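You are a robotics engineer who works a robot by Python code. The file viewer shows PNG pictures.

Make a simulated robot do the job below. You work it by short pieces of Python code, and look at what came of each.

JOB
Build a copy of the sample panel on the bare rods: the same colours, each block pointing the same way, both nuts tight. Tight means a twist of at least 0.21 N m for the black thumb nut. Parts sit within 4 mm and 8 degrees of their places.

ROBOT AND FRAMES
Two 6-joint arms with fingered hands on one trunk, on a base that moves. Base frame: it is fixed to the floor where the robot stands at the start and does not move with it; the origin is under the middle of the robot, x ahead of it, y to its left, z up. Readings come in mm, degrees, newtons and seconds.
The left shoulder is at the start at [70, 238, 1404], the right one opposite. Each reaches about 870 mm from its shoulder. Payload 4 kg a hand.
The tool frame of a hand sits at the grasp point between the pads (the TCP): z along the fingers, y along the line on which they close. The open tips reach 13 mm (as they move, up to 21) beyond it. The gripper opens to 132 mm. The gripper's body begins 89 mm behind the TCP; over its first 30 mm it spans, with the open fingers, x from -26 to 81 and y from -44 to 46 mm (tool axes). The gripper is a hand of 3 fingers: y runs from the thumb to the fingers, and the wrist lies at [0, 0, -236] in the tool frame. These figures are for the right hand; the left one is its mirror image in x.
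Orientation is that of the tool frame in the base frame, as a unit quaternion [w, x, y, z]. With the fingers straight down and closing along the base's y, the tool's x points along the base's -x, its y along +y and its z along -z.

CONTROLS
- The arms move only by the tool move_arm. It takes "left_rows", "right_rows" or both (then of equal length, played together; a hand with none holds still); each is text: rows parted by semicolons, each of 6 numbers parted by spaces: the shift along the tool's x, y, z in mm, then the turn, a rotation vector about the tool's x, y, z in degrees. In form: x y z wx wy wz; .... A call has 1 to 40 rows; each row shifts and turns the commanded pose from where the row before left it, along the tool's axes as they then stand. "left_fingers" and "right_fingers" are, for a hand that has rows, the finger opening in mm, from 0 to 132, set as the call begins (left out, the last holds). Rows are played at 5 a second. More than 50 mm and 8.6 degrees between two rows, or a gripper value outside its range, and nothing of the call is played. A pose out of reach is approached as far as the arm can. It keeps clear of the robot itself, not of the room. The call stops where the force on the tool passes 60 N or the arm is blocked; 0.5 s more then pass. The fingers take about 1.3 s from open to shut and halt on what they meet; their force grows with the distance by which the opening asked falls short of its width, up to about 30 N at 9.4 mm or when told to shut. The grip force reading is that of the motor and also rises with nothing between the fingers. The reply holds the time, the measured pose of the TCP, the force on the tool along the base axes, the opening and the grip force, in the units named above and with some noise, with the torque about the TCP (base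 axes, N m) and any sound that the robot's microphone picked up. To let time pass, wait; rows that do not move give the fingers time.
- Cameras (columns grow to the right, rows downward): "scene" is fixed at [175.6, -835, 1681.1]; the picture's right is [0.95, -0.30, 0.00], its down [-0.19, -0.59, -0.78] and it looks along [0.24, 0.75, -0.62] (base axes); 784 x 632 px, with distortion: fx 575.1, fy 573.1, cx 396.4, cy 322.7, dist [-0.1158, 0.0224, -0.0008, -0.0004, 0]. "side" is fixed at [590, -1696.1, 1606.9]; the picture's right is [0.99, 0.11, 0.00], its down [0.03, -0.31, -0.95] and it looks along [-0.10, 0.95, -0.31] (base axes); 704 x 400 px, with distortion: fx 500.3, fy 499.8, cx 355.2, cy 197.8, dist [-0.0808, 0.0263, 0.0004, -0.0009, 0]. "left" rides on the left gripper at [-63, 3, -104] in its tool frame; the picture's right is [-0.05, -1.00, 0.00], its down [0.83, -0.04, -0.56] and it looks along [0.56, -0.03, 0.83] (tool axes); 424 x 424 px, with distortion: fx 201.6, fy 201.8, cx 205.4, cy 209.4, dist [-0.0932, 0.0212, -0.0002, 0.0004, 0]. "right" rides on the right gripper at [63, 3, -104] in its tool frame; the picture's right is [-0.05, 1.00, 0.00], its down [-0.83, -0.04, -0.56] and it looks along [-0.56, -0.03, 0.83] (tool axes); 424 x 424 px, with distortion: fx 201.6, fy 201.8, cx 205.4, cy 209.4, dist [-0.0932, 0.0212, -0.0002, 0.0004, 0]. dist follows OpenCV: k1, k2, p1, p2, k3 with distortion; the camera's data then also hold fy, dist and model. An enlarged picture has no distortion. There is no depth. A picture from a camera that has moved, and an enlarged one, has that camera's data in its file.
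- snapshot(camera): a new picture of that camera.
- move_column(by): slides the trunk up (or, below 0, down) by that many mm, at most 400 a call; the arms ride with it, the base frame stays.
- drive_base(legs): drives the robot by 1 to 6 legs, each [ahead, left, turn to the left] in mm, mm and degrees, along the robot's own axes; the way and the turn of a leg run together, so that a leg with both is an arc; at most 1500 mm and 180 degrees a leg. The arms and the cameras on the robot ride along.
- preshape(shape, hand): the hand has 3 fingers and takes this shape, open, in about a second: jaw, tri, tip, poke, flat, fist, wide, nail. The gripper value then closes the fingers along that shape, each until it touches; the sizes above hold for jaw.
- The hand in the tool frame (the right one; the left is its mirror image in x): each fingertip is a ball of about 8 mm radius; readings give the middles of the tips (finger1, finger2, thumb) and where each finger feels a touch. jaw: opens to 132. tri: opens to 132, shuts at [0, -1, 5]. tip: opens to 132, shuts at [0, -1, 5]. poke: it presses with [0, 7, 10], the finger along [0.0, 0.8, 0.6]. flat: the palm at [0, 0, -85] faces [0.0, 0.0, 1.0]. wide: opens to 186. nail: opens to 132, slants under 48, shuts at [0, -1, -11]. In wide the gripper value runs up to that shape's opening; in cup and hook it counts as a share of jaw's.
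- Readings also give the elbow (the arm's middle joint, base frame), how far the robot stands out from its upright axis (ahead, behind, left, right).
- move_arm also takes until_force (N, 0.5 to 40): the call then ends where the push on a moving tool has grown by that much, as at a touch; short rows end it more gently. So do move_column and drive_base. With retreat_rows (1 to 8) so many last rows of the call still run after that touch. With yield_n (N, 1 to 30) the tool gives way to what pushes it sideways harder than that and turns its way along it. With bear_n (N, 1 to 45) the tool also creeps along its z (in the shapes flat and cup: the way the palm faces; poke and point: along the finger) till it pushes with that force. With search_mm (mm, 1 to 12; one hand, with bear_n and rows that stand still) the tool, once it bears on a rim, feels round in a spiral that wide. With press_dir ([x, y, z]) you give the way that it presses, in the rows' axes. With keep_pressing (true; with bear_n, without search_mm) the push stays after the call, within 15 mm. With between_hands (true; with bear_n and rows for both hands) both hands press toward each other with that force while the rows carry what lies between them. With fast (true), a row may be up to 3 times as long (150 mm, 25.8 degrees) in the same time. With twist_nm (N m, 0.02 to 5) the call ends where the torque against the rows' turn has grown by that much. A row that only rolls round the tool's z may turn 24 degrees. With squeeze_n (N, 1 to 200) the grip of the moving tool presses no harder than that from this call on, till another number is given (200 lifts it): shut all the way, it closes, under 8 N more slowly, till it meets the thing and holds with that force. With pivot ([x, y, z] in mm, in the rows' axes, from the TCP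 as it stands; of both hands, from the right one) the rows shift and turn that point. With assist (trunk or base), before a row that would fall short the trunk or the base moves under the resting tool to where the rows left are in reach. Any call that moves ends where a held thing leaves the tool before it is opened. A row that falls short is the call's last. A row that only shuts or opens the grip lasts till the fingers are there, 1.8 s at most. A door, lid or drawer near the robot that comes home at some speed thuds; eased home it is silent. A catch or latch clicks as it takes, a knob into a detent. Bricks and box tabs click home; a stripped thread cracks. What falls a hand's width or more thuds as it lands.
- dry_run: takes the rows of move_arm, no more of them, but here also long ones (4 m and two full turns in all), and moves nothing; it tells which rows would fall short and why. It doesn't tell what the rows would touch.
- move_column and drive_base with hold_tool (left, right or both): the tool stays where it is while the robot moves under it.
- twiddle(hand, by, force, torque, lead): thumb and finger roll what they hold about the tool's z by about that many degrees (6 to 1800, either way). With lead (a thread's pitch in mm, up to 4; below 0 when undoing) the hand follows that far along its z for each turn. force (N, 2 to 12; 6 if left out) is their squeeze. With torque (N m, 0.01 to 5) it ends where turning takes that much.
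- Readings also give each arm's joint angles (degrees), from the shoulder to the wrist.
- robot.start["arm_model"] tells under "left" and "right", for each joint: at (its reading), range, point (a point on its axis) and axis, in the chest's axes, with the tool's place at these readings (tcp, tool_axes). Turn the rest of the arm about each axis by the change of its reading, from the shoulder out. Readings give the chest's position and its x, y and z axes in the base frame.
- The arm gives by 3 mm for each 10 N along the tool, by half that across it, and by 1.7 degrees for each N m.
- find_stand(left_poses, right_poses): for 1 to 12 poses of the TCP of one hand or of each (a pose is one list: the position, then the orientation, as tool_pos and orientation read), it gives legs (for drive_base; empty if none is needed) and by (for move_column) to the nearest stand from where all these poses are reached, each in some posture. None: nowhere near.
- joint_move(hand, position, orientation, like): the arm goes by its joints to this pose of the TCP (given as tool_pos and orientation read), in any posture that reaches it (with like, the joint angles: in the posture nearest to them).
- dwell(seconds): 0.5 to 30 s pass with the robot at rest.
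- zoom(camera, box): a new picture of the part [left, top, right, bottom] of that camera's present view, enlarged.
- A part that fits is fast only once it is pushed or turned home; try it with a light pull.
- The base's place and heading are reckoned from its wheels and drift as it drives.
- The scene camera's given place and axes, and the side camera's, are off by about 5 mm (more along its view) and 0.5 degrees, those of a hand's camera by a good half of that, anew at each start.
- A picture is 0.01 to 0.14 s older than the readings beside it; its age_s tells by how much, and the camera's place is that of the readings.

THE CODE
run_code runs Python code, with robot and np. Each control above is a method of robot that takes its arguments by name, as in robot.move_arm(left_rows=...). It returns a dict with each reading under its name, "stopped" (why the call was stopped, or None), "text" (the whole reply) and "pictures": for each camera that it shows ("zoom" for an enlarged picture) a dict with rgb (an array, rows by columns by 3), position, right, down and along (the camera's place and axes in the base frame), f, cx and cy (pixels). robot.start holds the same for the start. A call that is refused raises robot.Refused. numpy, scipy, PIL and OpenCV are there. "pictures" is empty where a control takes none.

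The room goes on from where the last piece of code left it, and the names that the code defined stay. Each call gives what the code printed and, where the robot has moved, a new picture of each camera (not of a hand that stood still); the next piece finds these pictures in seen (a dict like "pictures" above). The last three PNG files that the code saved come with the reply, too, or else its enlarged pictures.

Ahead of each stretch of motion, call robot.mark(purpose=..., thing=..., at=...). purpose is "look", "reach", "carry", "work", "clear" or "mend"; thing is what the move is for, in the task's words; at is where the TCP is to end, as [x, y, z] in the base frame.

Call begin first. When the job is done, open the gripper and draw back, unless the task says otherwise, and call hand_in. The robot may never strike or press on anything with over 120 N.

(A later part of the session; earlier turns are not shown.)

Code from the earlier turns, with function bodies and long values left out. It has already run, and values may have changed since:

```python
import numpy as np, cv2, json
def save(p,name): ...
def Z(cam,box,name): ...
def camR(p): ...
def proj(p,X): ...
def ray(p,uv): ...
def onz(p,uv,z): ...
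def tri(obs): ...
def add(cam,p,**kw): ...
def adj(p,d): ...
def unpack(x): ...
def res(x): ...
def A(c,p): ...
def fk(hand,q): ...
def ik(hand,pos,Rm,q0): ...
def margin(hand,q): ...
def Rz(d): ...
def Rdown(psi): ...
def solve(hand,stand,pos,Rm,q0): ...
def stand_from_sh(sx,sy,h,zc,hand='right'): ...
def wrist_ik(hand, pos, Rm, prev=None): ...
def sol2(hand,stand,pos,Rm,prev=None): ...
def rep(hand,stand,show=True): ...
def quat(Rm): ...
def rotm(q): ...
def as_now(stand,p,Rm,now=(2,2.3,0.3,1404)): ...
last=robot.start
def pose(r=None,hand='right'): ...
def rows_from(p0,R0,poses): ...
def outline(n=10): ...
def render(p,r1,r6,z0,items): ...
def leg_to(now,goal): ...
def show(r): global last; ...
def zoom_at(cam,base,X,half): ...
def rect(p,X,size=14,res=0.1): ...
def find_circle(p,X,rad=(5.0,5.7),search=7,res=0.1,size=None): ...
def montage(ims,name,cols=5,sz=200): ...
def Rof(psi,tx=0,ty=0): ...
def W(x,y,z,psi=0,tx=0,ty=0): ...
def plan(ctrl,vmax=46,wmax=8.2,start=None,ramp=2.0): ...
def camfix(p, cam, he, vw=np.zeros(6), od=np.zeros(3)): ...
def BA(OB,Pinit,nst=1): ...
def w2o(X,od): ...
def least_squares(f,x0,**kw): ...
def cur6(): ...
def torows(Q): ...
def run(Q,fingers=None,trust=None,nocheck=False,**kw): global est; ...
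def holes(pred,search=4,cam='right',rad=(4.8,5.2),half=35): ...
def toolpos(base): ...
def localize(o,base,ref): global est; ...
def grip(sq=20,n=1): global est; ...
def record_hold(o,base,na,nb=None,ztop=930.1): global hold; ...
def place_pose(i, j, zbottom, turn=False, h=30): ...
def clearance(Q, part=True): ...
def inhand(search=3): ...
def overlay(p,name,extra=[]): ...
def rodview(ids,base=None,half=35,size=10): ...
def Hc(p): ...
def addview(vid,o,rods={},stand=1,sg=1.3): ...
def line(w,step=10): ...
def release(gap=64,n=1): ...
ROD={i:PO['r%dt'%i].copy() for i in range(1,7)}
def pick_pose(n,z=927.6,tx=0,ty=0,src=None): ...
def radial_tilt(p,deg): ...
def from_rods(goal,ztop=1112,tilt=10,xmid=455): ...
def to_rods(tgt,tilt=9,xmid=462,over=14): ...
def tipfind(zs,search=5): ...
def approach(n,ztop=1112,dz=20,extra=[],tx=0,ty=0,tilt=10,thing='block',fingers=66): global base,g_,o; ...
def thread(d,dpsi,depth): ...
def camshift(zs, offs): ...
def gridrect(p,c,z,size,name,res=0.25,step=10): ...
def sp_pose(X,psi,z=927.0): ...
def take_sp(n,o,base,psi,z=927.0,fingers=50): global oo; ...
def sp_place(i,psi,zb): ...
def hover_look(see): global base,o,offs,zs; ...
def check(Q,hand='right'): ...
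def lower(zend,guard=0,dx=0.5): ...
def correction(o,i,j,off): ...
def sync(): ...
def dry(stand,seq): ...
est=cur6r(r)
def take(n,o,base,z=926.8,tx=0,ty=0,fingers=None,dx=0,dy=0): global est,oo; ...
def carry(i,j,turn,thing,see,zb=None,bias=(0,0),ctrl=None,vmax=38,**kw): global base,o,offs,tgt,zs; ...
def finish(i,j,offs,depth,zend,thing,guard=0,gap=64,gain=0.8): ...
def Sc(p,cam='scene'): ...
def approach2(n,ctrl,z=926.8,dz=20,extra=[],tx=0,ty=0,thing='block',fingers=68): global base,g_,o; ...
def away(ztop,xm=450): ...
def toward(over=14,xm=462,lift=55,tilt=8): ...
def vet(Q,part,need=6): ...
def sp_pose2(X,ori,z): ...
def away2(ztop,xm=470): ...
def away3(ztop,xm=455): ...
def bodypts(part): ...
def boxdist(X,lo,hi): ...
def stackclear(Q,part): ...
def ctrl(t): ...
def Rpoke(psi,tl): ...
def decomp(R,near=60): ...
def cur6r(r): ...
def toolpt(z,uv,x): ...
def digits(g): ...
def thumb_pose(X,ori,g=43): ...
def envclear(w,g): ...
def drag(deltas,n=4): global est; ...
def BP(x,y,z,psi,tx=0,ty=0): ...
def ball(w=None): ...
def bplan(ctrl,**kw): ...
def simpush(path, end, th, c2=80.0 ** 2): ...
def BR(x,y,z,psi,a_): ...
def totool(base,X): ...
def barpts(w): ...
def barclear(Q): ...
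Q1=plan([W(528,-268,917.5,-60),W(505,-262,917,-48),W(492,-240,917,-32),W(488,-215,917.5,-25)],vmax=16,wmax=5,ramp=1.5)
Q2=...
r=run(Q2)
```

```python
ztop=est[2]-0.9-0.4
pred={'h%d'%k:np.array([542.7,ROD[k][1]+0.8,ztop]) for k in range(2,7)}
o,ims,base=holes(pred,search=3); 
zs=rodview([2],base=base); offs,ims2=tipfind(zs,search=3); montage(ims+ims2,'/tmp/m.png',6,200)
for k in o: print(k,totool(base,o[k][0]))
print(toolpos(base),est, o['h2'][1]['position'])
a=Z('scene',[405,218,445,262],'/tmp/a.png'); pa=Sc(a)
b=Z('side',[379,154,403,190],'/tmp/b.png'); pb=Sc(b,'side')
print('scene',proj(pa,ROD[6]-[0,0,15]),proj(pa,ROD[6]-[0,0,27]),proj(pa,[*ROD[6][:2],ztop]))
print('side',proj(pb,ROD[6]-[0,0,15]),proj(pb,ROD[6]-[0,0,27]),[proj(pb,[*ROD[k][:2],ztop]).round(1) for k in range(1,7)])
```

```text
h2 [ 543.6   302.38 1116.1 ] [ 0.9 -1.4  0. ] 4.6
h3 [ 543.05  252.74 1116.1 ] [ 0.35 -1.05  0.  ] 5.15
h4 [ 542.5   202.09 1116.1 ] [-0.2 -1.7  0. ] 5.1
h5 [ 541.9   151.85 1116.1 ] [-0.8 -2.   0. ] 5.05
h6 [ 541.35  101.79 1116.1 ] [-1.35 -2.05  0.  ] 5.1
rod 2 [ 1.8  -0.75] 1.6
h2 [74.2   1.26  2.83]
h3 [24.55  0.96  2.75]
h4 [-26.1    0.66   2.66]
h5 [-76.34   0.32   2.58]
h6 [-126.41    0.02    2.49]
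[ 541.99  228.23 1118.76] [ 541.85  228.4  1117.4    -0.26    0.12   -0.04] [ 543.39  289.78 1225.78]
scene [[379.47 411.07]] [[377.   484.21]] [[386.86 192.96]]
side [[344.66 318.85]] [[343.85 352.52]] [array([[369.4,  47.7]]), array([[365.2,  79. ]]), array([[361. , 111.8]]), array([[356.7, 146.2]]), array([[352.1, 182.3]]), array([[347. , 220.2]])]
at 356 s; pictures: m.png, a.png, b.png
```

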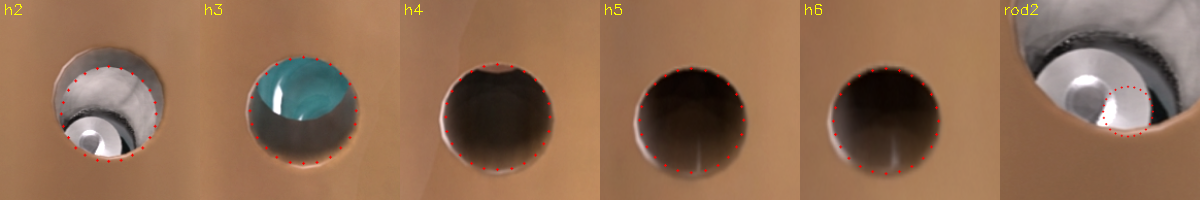

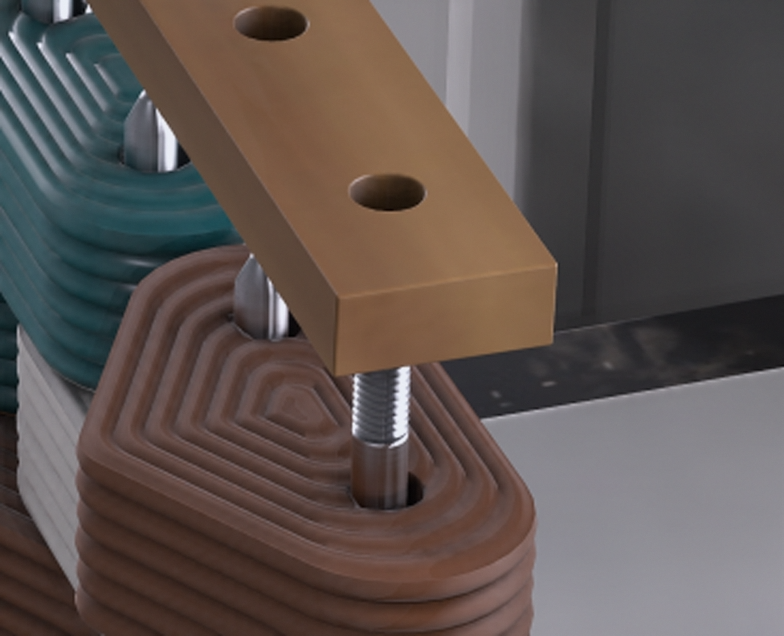

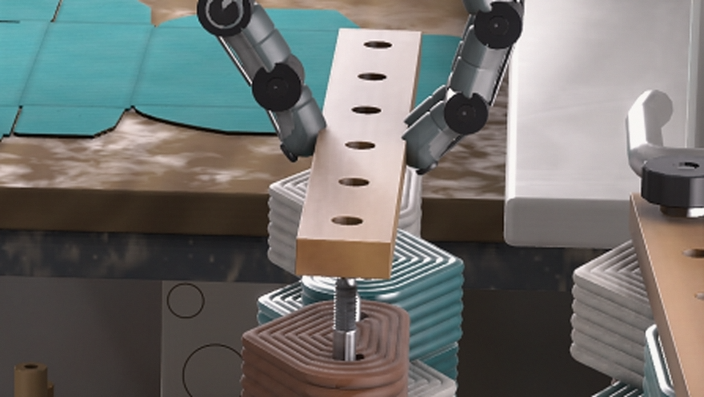

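```python
w=est.copy(); w+=[-1.2,-0.1,-3.5,0.75,-0.25,0]
r=run(np.array([est+(w-est)*0.6,w]),trust=1)
def barlook():
    global o,zs,base,pa,pb
    ztop=est[2]-1.3
    o,ims,base=holes({'h%d'%k:np.array([542,ROD[k][1],ztop]) for k in (3,4,6)},search=3)
    z2=Hc(zoom_at('right',Hc(base),ROD[2],35)); v=[]
    for zz,nm in ((ztop,'hole2'),(ROD[2][2],'rod2')):
        im=rect(z2,[*ROD[2][:2],zz],8,0.04).copy(); n=im.shape[0]
        for k in range(-8,9):
            for l in range(-8,9): cv2.circle(im,(int(n/2+k/0.04),int(n/2+l/0.04)),3 if (k,l)==(0,0) else 1,(255,0,0),-1)
        v.append((nm,im))
    montage(v,'/tmp/m.png',2,400)
    a=Z('scene',[405,218,445,262],'/tmp/a.png'); pa=Sc(a)
    b=Z('side',[379,154,403,190],'/tmp/b.png'); pb=Sc(b,'side')
    print('scene',proj(pa,ROD[6]-[0,0,15]),proj(pa,[*ROD[6][:2],ztop]))
    print('side',proj(pb,ROD[6]-[0,0,15]),[proj(pb,[*ROD[k][:2],ztop]).round(1)[0].tolist() for k in range(1,7)])
    g=b['rgb'].astype(float).mean(2)
    for k in range(1,7):
        u_,v_=proj(pb,[*ROD[k][:2],ztop])[0]; u_,v_=int(u_),int(v_); win=g[v_-10:v_+11,u_-24:u_+27]; m=win<0.72*np.median(win)
        ys,xs=np.nonzero(m); print('  side hole',k,(xs.min()+xs.max())/2+u_-24,round(ys.mean()+v_-10,1),xs.max()-xs.min())
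barlook()
```

```text
t 356.7 stop None | pos [541.5, 227.8, 1114.6] F [-0.8, -0.9, -0.4] T [0.03, -0.01, 0.02] gap 28.0 grip 24.8 q [44.7, -5.1, 0.0, 62.7, -3.9, -107.7, 25.0] chest 1492.3
    right_touch [[12.0, 16.8, 4.7], [-10.5, 15.7, 5.6], [0.7, -15.7, 4.9]]
    off [ 0.85 -0.5   0.7  -0.33 -0.2   0.36]
h3 [ 541.2   251.89 1112.6 ] [-0.8 -1.1  0. ] 5.15
h4 [ 541.1   201.24 1112.6 ] [-0.9  -1.75  0.  ] 5.15
h6 [ 540.8    99.64 1112.6 ] [-1.2 -3.4  0. ] 5.15
scene [[379.47 411.07]] [[386.1  215.22]]
side [[344.66 318.85]] [[369.2, 56.6], [365.0, 88.2], [360.8, 121.2], [356.5, 155.7], [351.9, 192.0], [346.8, 230.1]]
  side hole 1 369.5 56.0 27
  side hole 2 365.0 87.0 28
  side hole 3 360.0 119.4 28
  side hole 4 355.0 153.5 30
  side hole 5 350.0 189.4 30
  side hole 6 344.5 227.0 31
at 357 s; pictures: scene, right, side, m.png, a.png, b.png
```

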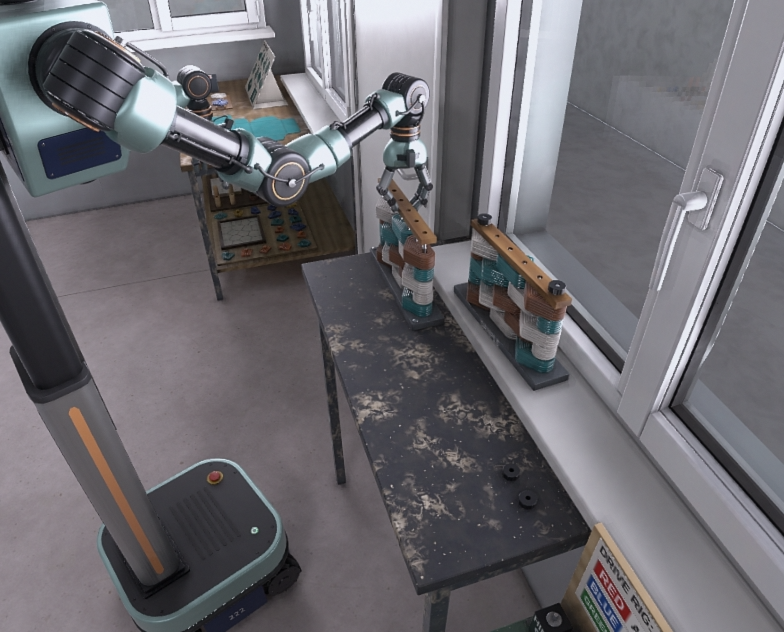

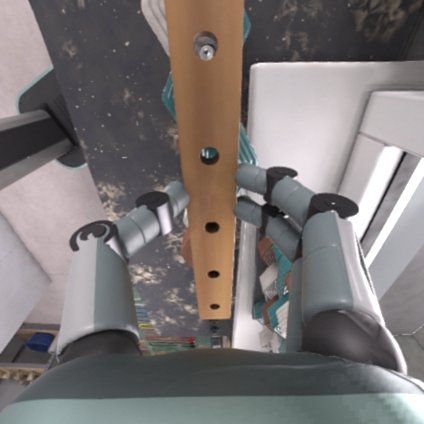

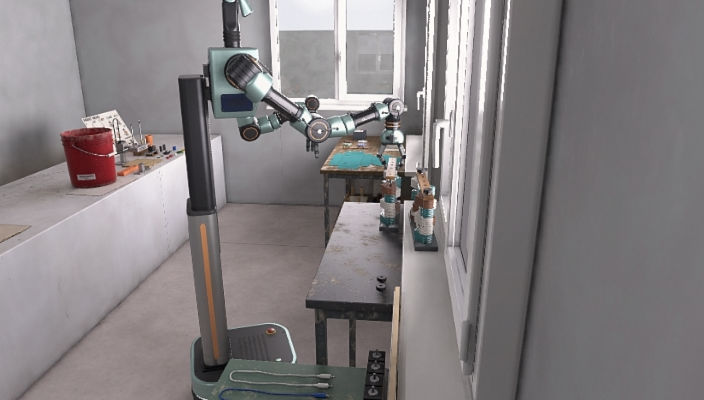

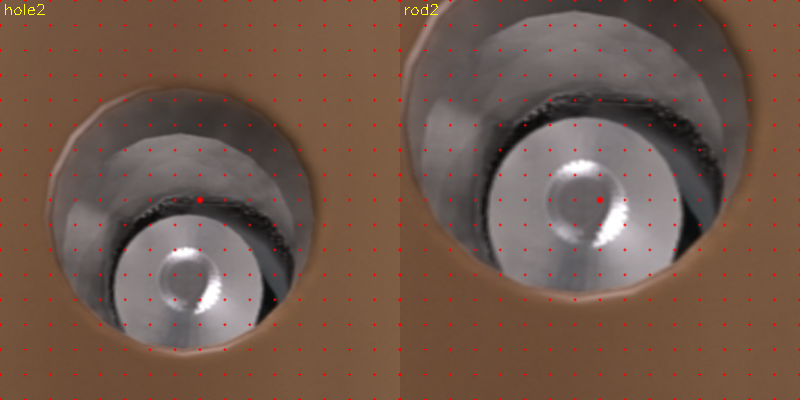

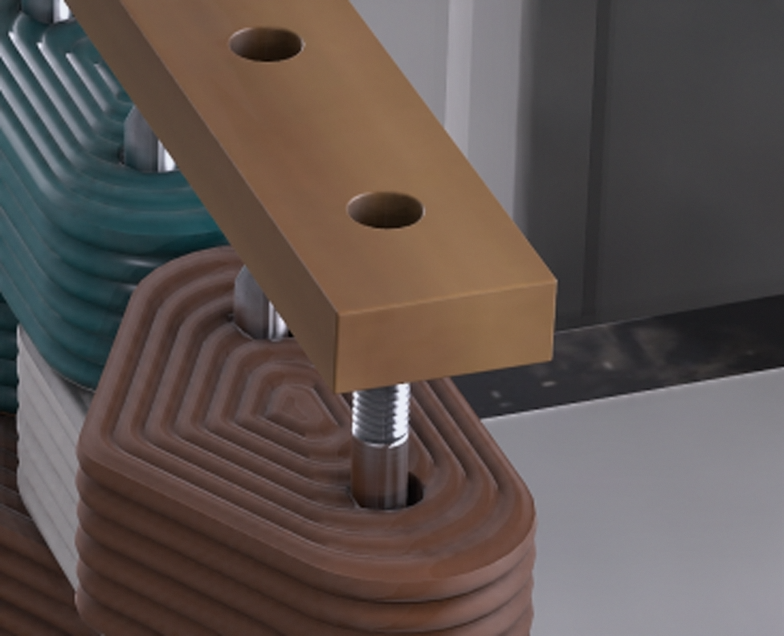

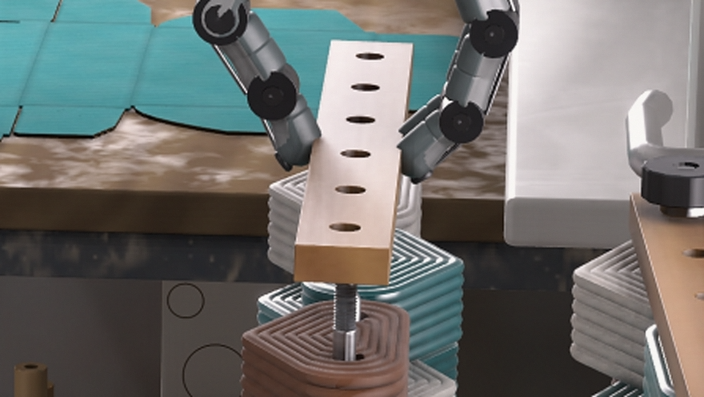

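```python
r=thread(np.array([0.5,0.55]),0.15,32.5)
print(r['text'].split('\n')[0:3])
a=Z('scene',[365,170,465,280],'/tmp/a.png')
b=Z('side',[372,155,416,205],'/tmp/b.png')
```

```text
t 358.6 stop None | pos [540.2, 226.7, 1081.7] F [0.7, -0.4, 0.5] T [0.0, -0.04, -0.04] gap 28.0 grip 25.1 q [43.5, -5.0, 0.0, 58.8, -3.8, -102.6, 24.7] chest 1492.4
    right_touch [[12.6, 16.9, 5.5], [-10.9, 15.6, 5.2], [0.0, -16.3, 3.7]]
    off [-0.95 -2.15  0.3   0.17 -0.2   0.2 ]
['time: 358.6', 'left_tool_pos: [150.6, 627.9, 1072.1]', 'left_orientation: [0.0, -0.198, 0.98, -0.002]']
at 359 s; pictures: scene, right, side, a.png, b.png
```

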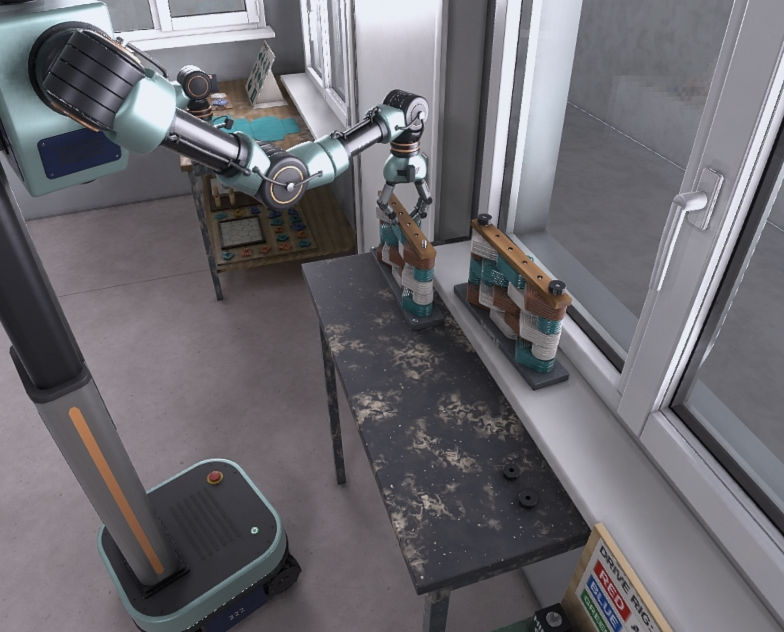

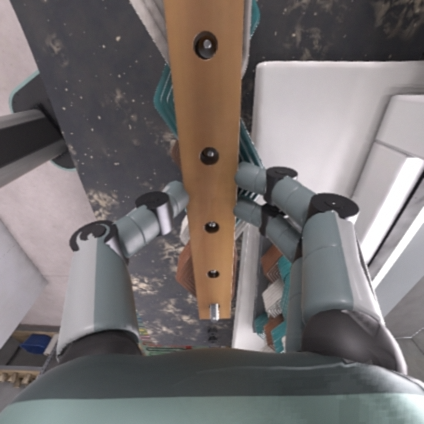

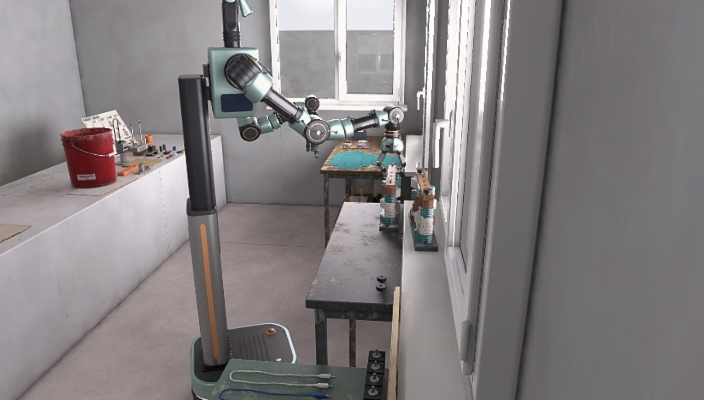

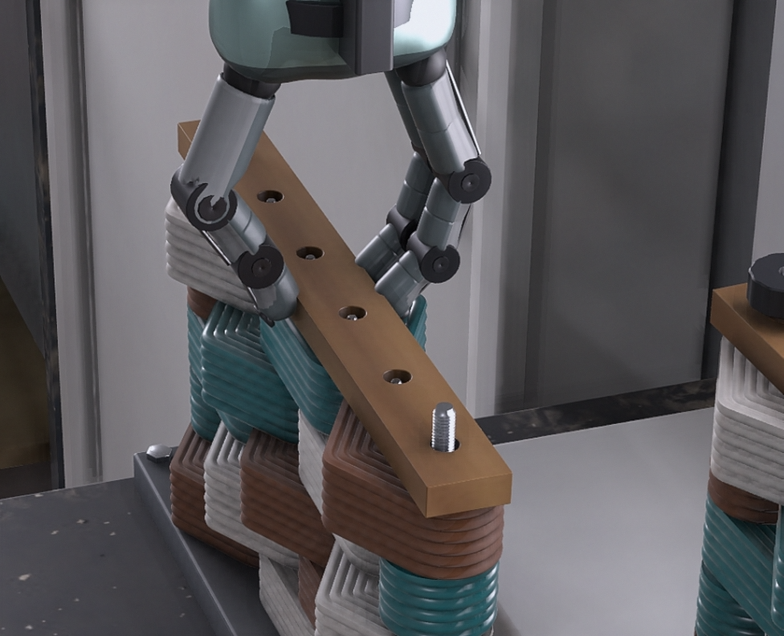

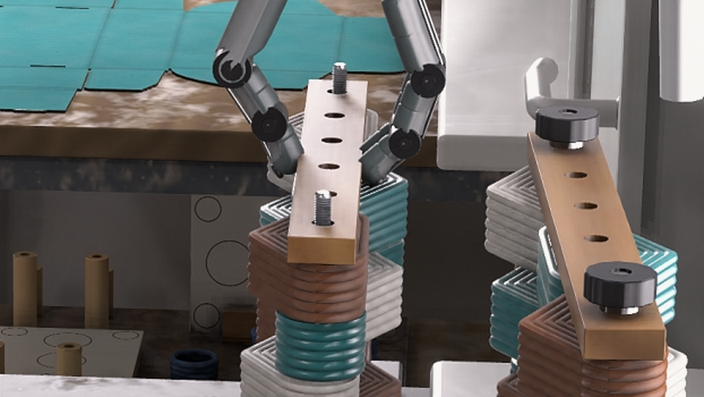

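```python
cp=last['chest position']; print(cp,last['right_joint angles'])
s=sol2('right',(cp[0],cp[1],22.7,cp[2]),np.array(last['right_tool_pos']),Rof(*est[3:])); print('model now',s[1].round(1))
for nm,p_,psi,zcs in [('N1',(535.7,-343.8,915),-45,(1370,1385,1400)),('N2',(536.6,-400.4,915),-45,(1300,1320,1335)),('rod6',(542,103,1113),0,(1492,)),('rod6',(542,103,1098),0,(1492,)),('rod1',(542,353,1115),0,(1380,1400,1420,1440,1460)),('rod1',(542,353,1098),0,(1380,1400,1420,1440))]:
    for zc in zcs:
        s=sol2('right',(cp[0],cp[1],22.7,zc),np.array(p_,float),Rof(psi)); print(nm,p_[2],zc,round(s[0],1),s[1].round(1),round(s[2],1))
print(robot.start['arm_model']['right'])
a=Z('scene',[415,232,435,256],'/tmp/a.png')
b=Z('scene',[543,274,571,302],'/tmp/b.png')
c=Z('side',[413,174,437,194],'/tmp/c.png')
```

```text
[-109.0, 164.6, 1492.4] [43.5, -5.0, 0.0, 58.8, -3.8, -102.6, 24.7]
model now [  43.3   -5.     0.    58.5   -3.8 -102.    24.7]
N1 915 1370 33.5 [ 27.7  54.    0.   35.8  46.4 -81.5  26.1] 0.0
N1 915 1385 28.9 [ 30.4  52.4   0.   30.9  44.  -79.   23.8] 0.0
N1 915 1400 21.7 [ 34.7  50.7   0.   23.7  40.9 -75.7  20.7] 0.0
N2 915 1300 21.7 [ 42.1  59.1   0.   23.7  39.7 -85.5  15.7] 0.0
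N2 915 1320 6.9 [ 51.5  56.8   0.   10.8  32.  -79.1  10.9] 0.6
N2 915 1335 -1.3 [ 49.5  56.2   0.   10.8  33.5 -77.1  11. ] 3.4
rod6 1113 1492 1.9 [  35.4    9.8    0.    77.4    8.6 -113.1   20.4] 0.0
rod6 1098 1492 4.2 [  34.6    9.6    0.    76.     8.5 -110.8   20.2] 0.0
rod1 1115 1380 7.6 [  70.4  -15.4    0.    32.7   -5.2 -103.7   36. ] 0.0
rod1 1115 1400 7.7 [  69.1  -15.3    0.    31.5   -5.5 -101.3   36. ] 0.0
rod1 1115 1420 7.8 [ 68.2 -15.2   0.   29.5  -5.6 -98.5  36. ] 0.0
rod1 1115 1440 8.0 [ 67.9 -15.    0.   26.5  -5.6 -95.2  36.2] 0.0
rod1 1115 1460 8.2 [ 68.6 -14.8   0.   21.6  -5.3 -90.9  36.4] 0.0
rod1 1098 1380 7.7 [  69.3  -15.3    0.    31.7   -5.4 -101.7   36. ] 0.0
rod1 1098 1400 7.8 [ 68.3 -15.2   0.   29.8  -5.6 -98.9  36. ] 0.0
rod1 1098 1420 8.0 [ 67.9 -15.    0.   27.   -5.6 -95.7  36.1] 0.0
rod1 1098 1440 8.2 [ 68.4 -14.8   0.   22.5  -5.4 -91.7  36.4] 0.0
{'at': [-3.8, 51.89, 0.0, 106.85, 52.19, -96.56, -76.74], 'range': [[-66.0, 170.0], [-23.0, 147.0], [0.0, 0.0], [2.0, 144.0], [-164.0, 164.0], [-115.0, 115.0], [-172.0, 172.0]], 'point': [[67.5, -167.2, 0.6], [67.5, -237.0, 0.7], [63.7, -312.7, -58.5], [84.6, -489.3, -198.6], [189.7, -488.8, -205.0], [397.1, -439.9, -180.0], [397.2, -440.0, -235.0]], 'axis': [[0.0, -1.0, 0.0005], [-0.9979, 0.0, 0.0645], [0.0, 0.0, 0.0], [0.0508, -0.6168, 0.7855], [0.9666, 0.2281, 0.1166], [0.2295, -0.9733, 0.0013], [0.0026, -0.0007, -1.0]], 'slides': [False, False, False, False, False, False, False], 'tcp': [397.7, -440.1, -416.3], 'tool_axes': [[-1.0, -0.0001, -0.0026], [-0.0001, 1.0, -0.0007], [0.0026, -0.0007, -1.0]]}
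at 359 s; pictures: a.png, b.png, c.png
```

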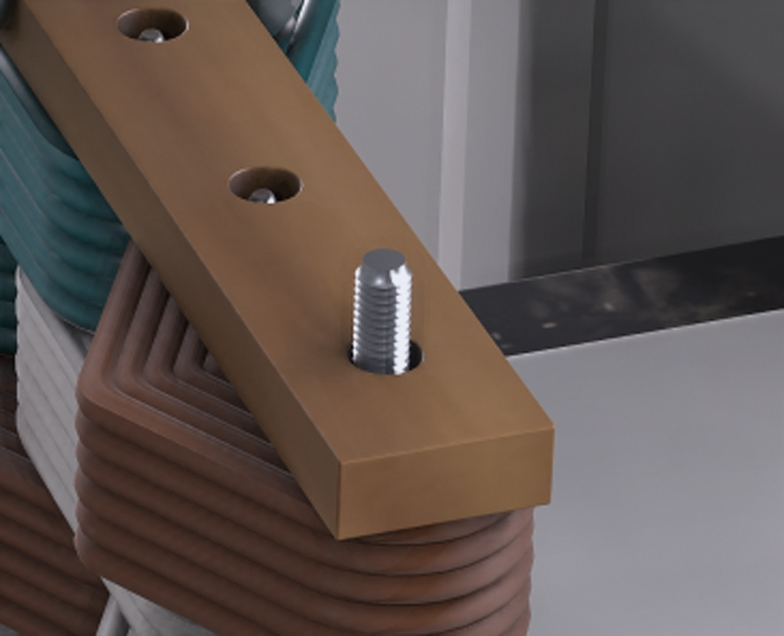

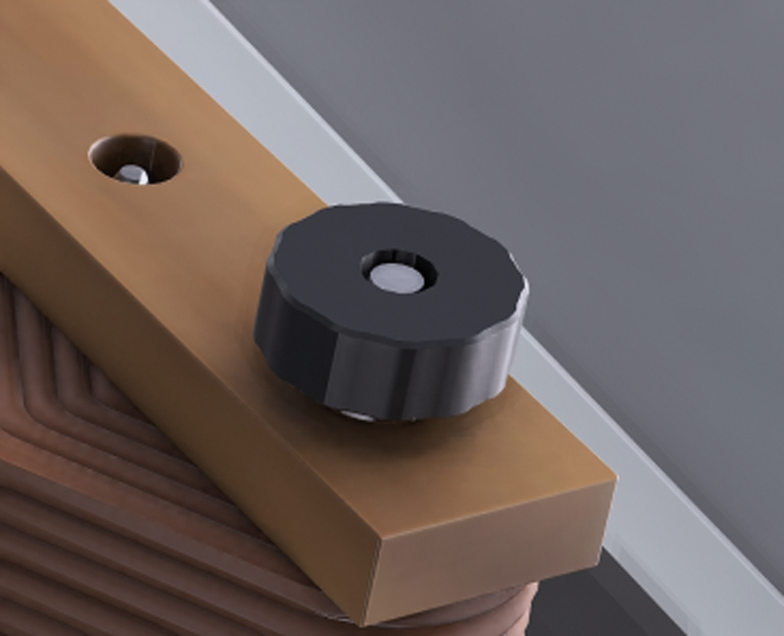

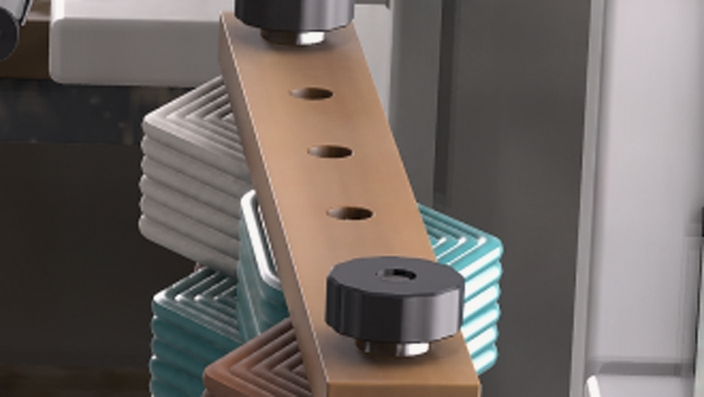

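```python
robot.mark(purpose='clear',thing='wooden bar',at=[542,190,1115])
r=release(48)
print(r['right_fingertips'])
est[:]=0.5*(est+cur6r(r))
Q=plan([W(541,226,1122,0,0,0),W(546,130,1124,0,0,-5),W(544,-20,1122,-10,0,-5),W(530,-200,1085,-35,0,-2),W(535.7,-343.8,1058,-45,0,0)],vmax=46,ramp=2.5)
for q,k in zip(Q,check(Q)): print(q.round(1),k)
```

```text
t 360.1 stop None | pos [539.9, 226.6, 1082.1] F [0.3, -1.5, 1.6] T [0.04, -0.08, -0.01] gap 52.2 grip 0.1 q [43.5, -5.0, 0.0, 58.9, -3.9, -102.6, 24.7] chest 1491.9
    right_touch [[9.2, 36.4, 14.1], None, None]
[]
[[12.4, 36.1, 5.6], [-12.4, 35.9, 5.4], [0.0, -32.9, 4.5]]
[ 540.8  225.3 1094.2    0.4   -0.2   -0.1] (11, 6, 0)
[ 541.7  208.6 1112.5    0.1   -0.1   -0.8] (8, 6, 0)
[ 543.3  171.8 1121.7   -0.5   -0.    -2.4] (5, 6, 0)
[ 544.4  127.4 1123.2   -1.7    0.    -3.8] (3, 6, 0)
[ 544.8   82.9 1122.8   -3.8    0.    -4.6] (3, 6, 0)
[ 544.1   38.4 1121.    -6.9    0.    -4.8] (4, 6, 0)
[ 542.5   -5.9 1117.2  -10.9    0.    -4.6] (5, 6, 0)
[ 540.3  -50.  1111.7  -15.7    0.    -4.1] (8, 6, 0)
[ 537.8  -93.9 1104.7  -20.9    0.    -3.6] (12, 6, 0)
[ 535.6 -137.7 1097.   -26.     0.    -3. ] (17, 6, 0)
[ 534.2 -181.4 1088.8  -30.9    0.    -2.3] (21, 6, 0)
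[ 533.6 -225.1 1080.5  -35.2    0.    -1.7] (24, 6, 0)
[ 533.7 -268.9 1072.2  -39.2    0.    -1.1] (27, 6, 0)
[ 534.5 -306.3 1065.1  -42.2    0.    -0.5] (29, 6, 0)
[ 535.2 -331.3 1060.3  -44.1    0.    -0.2] (30, 6, 0)
[ 535.7 -343.8 1058.   -45.     0.     0. ] (31, 6, 0)
at 360 s; pictures: scene, right, side
```

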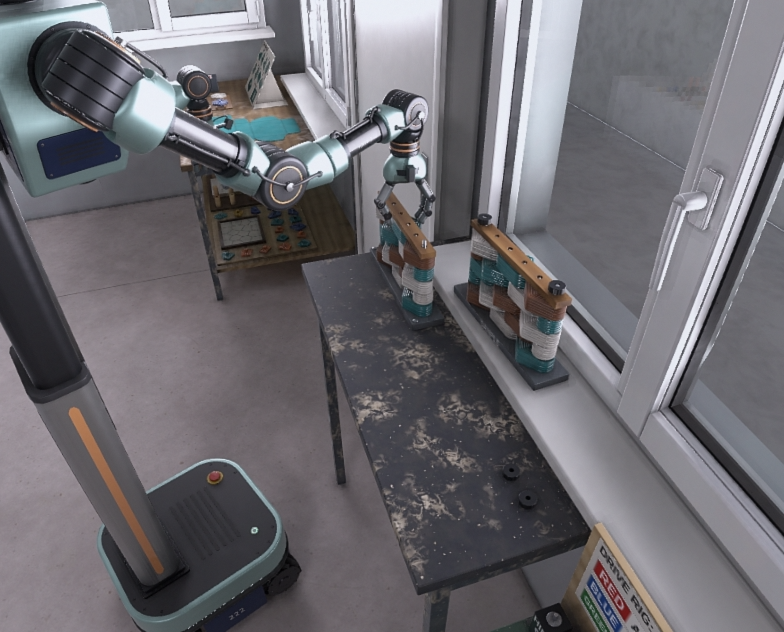

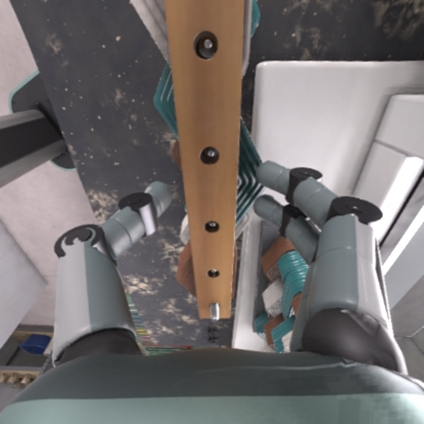

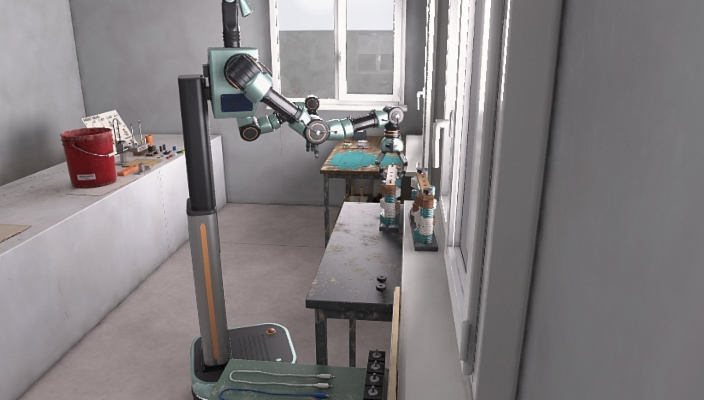

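```python
Q=plan([W(541,226,1124,0,0,0),W(546,130,1124,0,0,-5),W(544,-20,1122,-12,0,-5),W(524,-200,1095,-45,0,-2),W(534.5,-343,1072,-60,0,0)],vmax=46,ramp=2.5)
print(min(check(Q)),len(Q))
robot.mark(purpose='reach',thing='black thumb nut',at=[536,-344,915])
r=run(Q)
r=robot.move_column(by=-104); show(r); est[2]-=104
r=robot.preshape(shape='tip',hand='right'); show(r); print(r['right_fingertips'])
b=Z('side',[360,215,420,300],'/tmp/b.png')
a=Z('scene',[450,380,590,520],'/tmp/a.png')
```

```text
(3, 6, 0) 16
t 364.5 stop None | pos [535.9, -342.8, 1070.8] F [0.1, 0.8, 0.4] T [0.02, 0.0, -0.02] gap 47.3 grip 0.0 q [22.8, 58.2, 0.0, 45.6, 51.6, -86.5, 46.1] chest 1491.6
    off [ 1.4   0.2  -1.2   0.27 -0.2   0.3 ]
t 366.3 stop None | pos [535.8, -344.3, 967.8] F [-0.4, -0.7, -0.4] T [-0.02, 0.03, 0.0] gap 47.3 grip 0.0 q [23.2, 58.1, 0.0, 45.3, 51.4, -86.5, 45.9] chest 1387.9
t 367.2 stop None | pos [536.3, -344.1, 967.3] F [-0.9, 0.4, -0.5] T [-0.03, -0.02, 0.0] gap 131.5 grip 0.1 q [23.4, 58.0, 0.0, 45.1, 51.1, -86.5, 45.8] chest 1387.9
[[11.8, 72.9, 6.1], [-11.8, 73.4, 5.9], [0.2, -72.7, 4.6]]
at 367 s; pictures: scene, right, left, side, b.png, a.png
```

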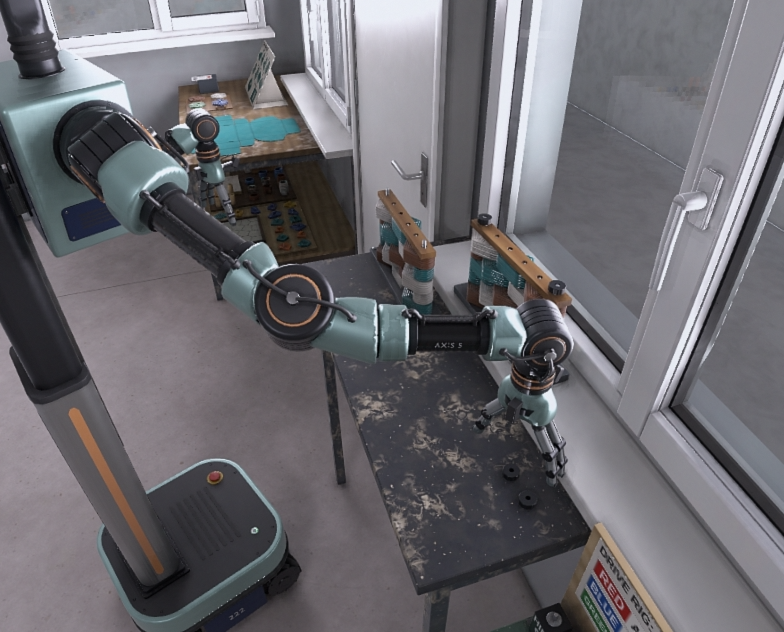

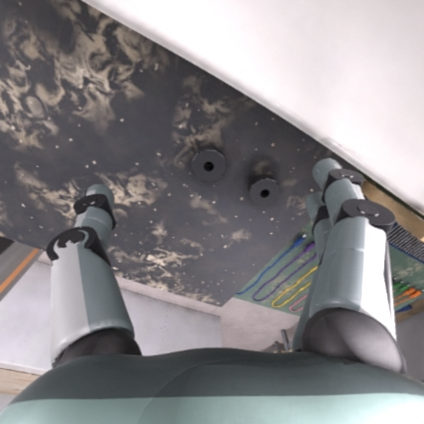

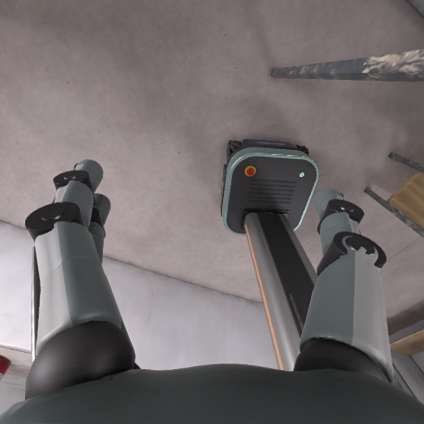

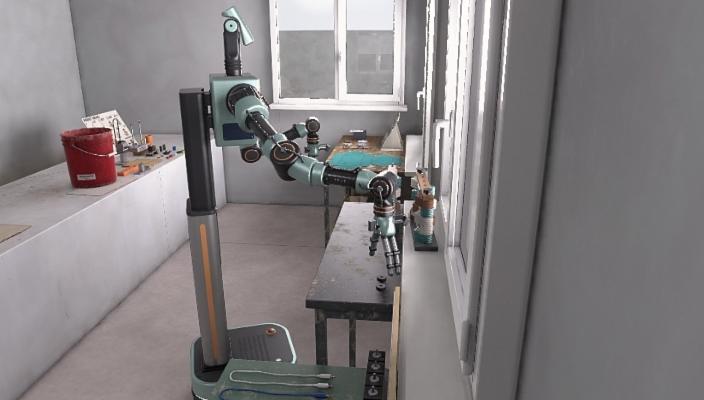

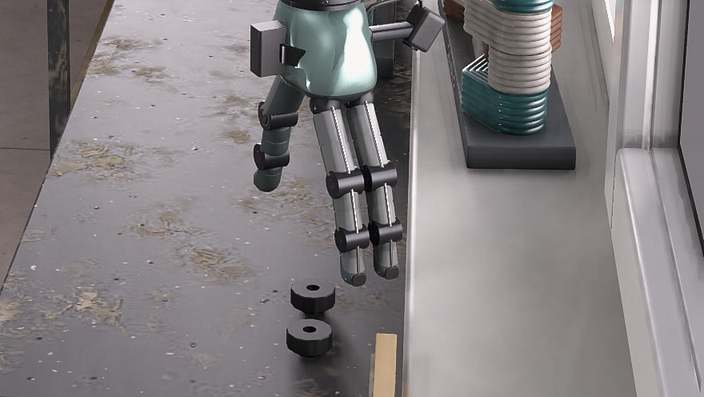

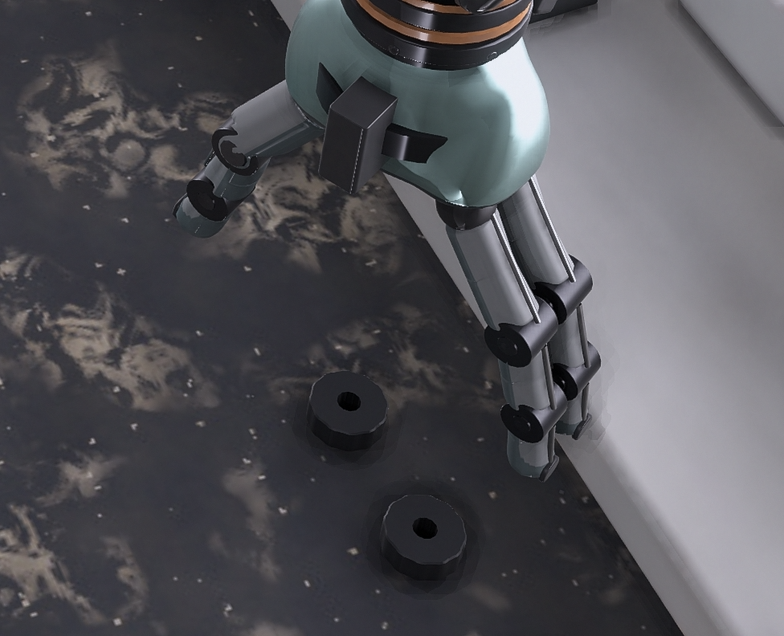

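```python
o,ims,base=holes({'N1':np.array([535.7,-343.8,916.4]),'N2':np.array([536.6,-400.4,916.4])},search=3,rad=(3.9,4.5)); montage(ims,'/tmp/m.png')
tp=toolpos(base); print(tp,est,totool(base,o['N1'][0]))
d=o['N1'][0][:2]-tp[:2]; print('d',d)
w=est.copy(); w[:2]+=0.8*d; w[2]=934
Q=np.array([est+(w-est)*t for t in (0.05,0.18,0.38,0.6,0.8,0.94,1)])
r=run(Q,fingers=42); print(r['right_fingertips'])
a=Z('scene',[470,420,570,520],'/tmp/a.png')
c=Z('right',[110,100,320,310],'/tmp/c.png')
```

```text
N1 [ 534.35 -343.85  916.4 ] [-1.35 -0.05  0.  ] 4.25
N2 [ 535.05 -400.75  916.4 ] [-1.55 -0.35  0.  ] 4.25
[ 535.93 -343.32  967.9 ] [ 535.2  -342.9   967.4   -59.87   -0.1     0.15] [-0.9  -0.35 51.75]
d [-1.58 -0.53]
t 369.1 stop None | pos [534.9, -343.1, 934.8] F [-0.5, -0.1, 0.3] T [0.03, 0.0, -0.02] gap 44.2 grip 11.2 q [26.0, 54.8, 0.0, 38.4, 47.7, -82.3, 42.4] chest 1387.9
    off [0.97 0.23 0.8  0.13 0.04 0.07]
[[11.9, 27.8, 4.8], [-11.8, 28.1, 5.2], [0.0, -32.9, 4.1]]
at 369 s; pictures: scene, right, side, m.png, a.png, c.png
```

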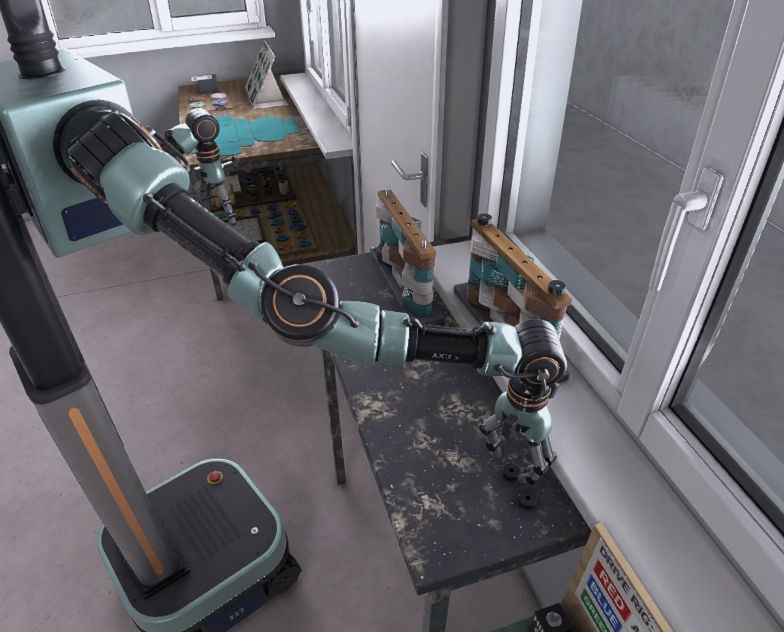

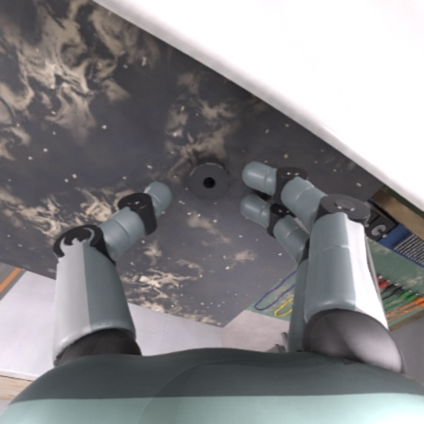

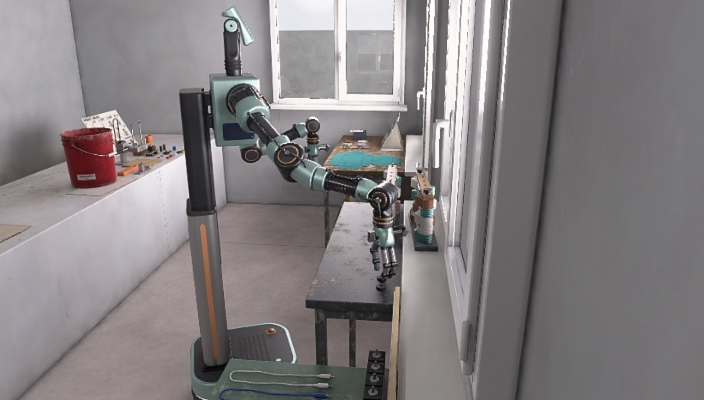

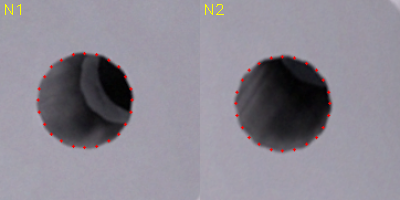

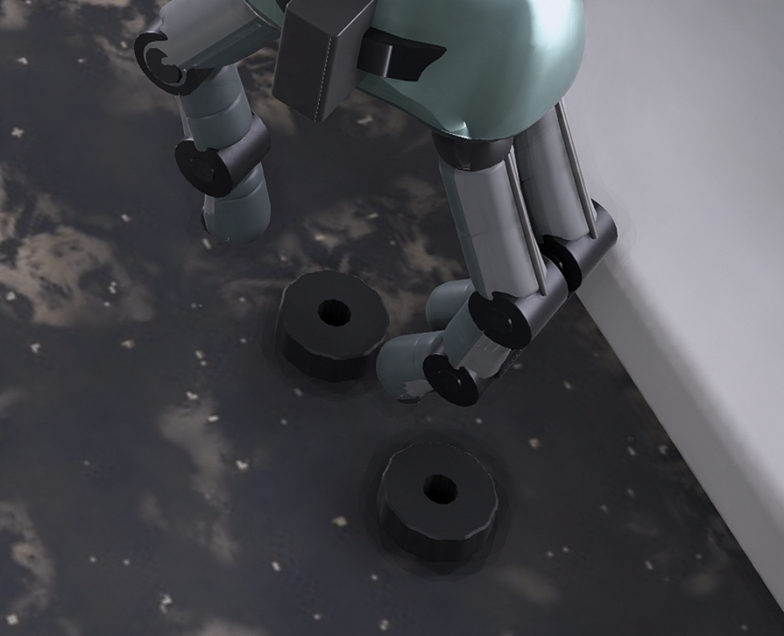

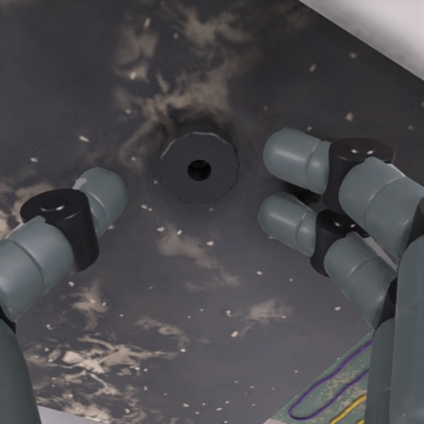

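```python
o,ims,base=holes({'N1':np.array([535,-343.8,916.4])},search=3,rad=(3.9,4.5))
tn=totool(base,o['N1'][0]); print(tn)
w=est.copy(); w[:3]+=0.8*(Rof(*est[3:])@[tn[0],tn[1]-1,0]); w[2]=915.6; w[3:]=[-60,0,0]
r=run(np.array([est+(w-est)*t for t in (0.3,0.65,0.9,1)]),trust=0.6)
r=grip(12)
o,ims,base=holes({'N1':np.array([535,-343.8,916.4])},search=4,rad=(3.9,4.5)); print(totool(base,o['N1'][0]),toolpos(base))
a=Z('scene',[480,440,550,510],'/tmp/a.png')
c=Z('right',[150,130,270,250],'/tmp/c.png')
b=Z('side',[366,265,398,295],'/tmp/b.png')
```

```text
N1 [ 535.   -344.25  916.4 ] [ 0.   -0.45  0.  ] 4.3
[-0.26 -0.21 19.53]
t 370.4 stop None | pos [534.4, -344.2, 915.3] F [-0.1, 0.4, -0.2] T [0.06, 0.01, -0.03] gap 42.4 grip 0.1 q [28.0, 53.0, 0.0, 33.6, 46.2, -79.4, 40.4] chest 1387.9
    off [ 0.89 -1.66 -0.3  -0.09  0.25 -0.05]
t 372.2 stop None | pos [532.7, -343.3, 916.2] F [0.6, -0.1, 0.2] T [-0.01, -0.03, 0.0] gap 21.8 grip 11.8 q [28.0, 53.0, 0.0, 33.7, 46.1, -79.5, 40.4] chest 1387.9
    right_touch [[7.9, 13.9, 4.8], [-8.0, 12.0, 5.0], [0.1, -12.0, 3.2]]
[[11.9, 17.7, 5.8], [-11.9, 16.9, 4.8], [-0.7, -18.9, 3.4]]
N1 [ 535.3 -344.1  916.4] [ 0.3 -0.3  0. ] 4.3
[ 0.72  1.81 -0.35] [ 534.16 -343.18  915.93]
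at 372 s; pictures: scene, right, side, a.png, c.png, b.png
```

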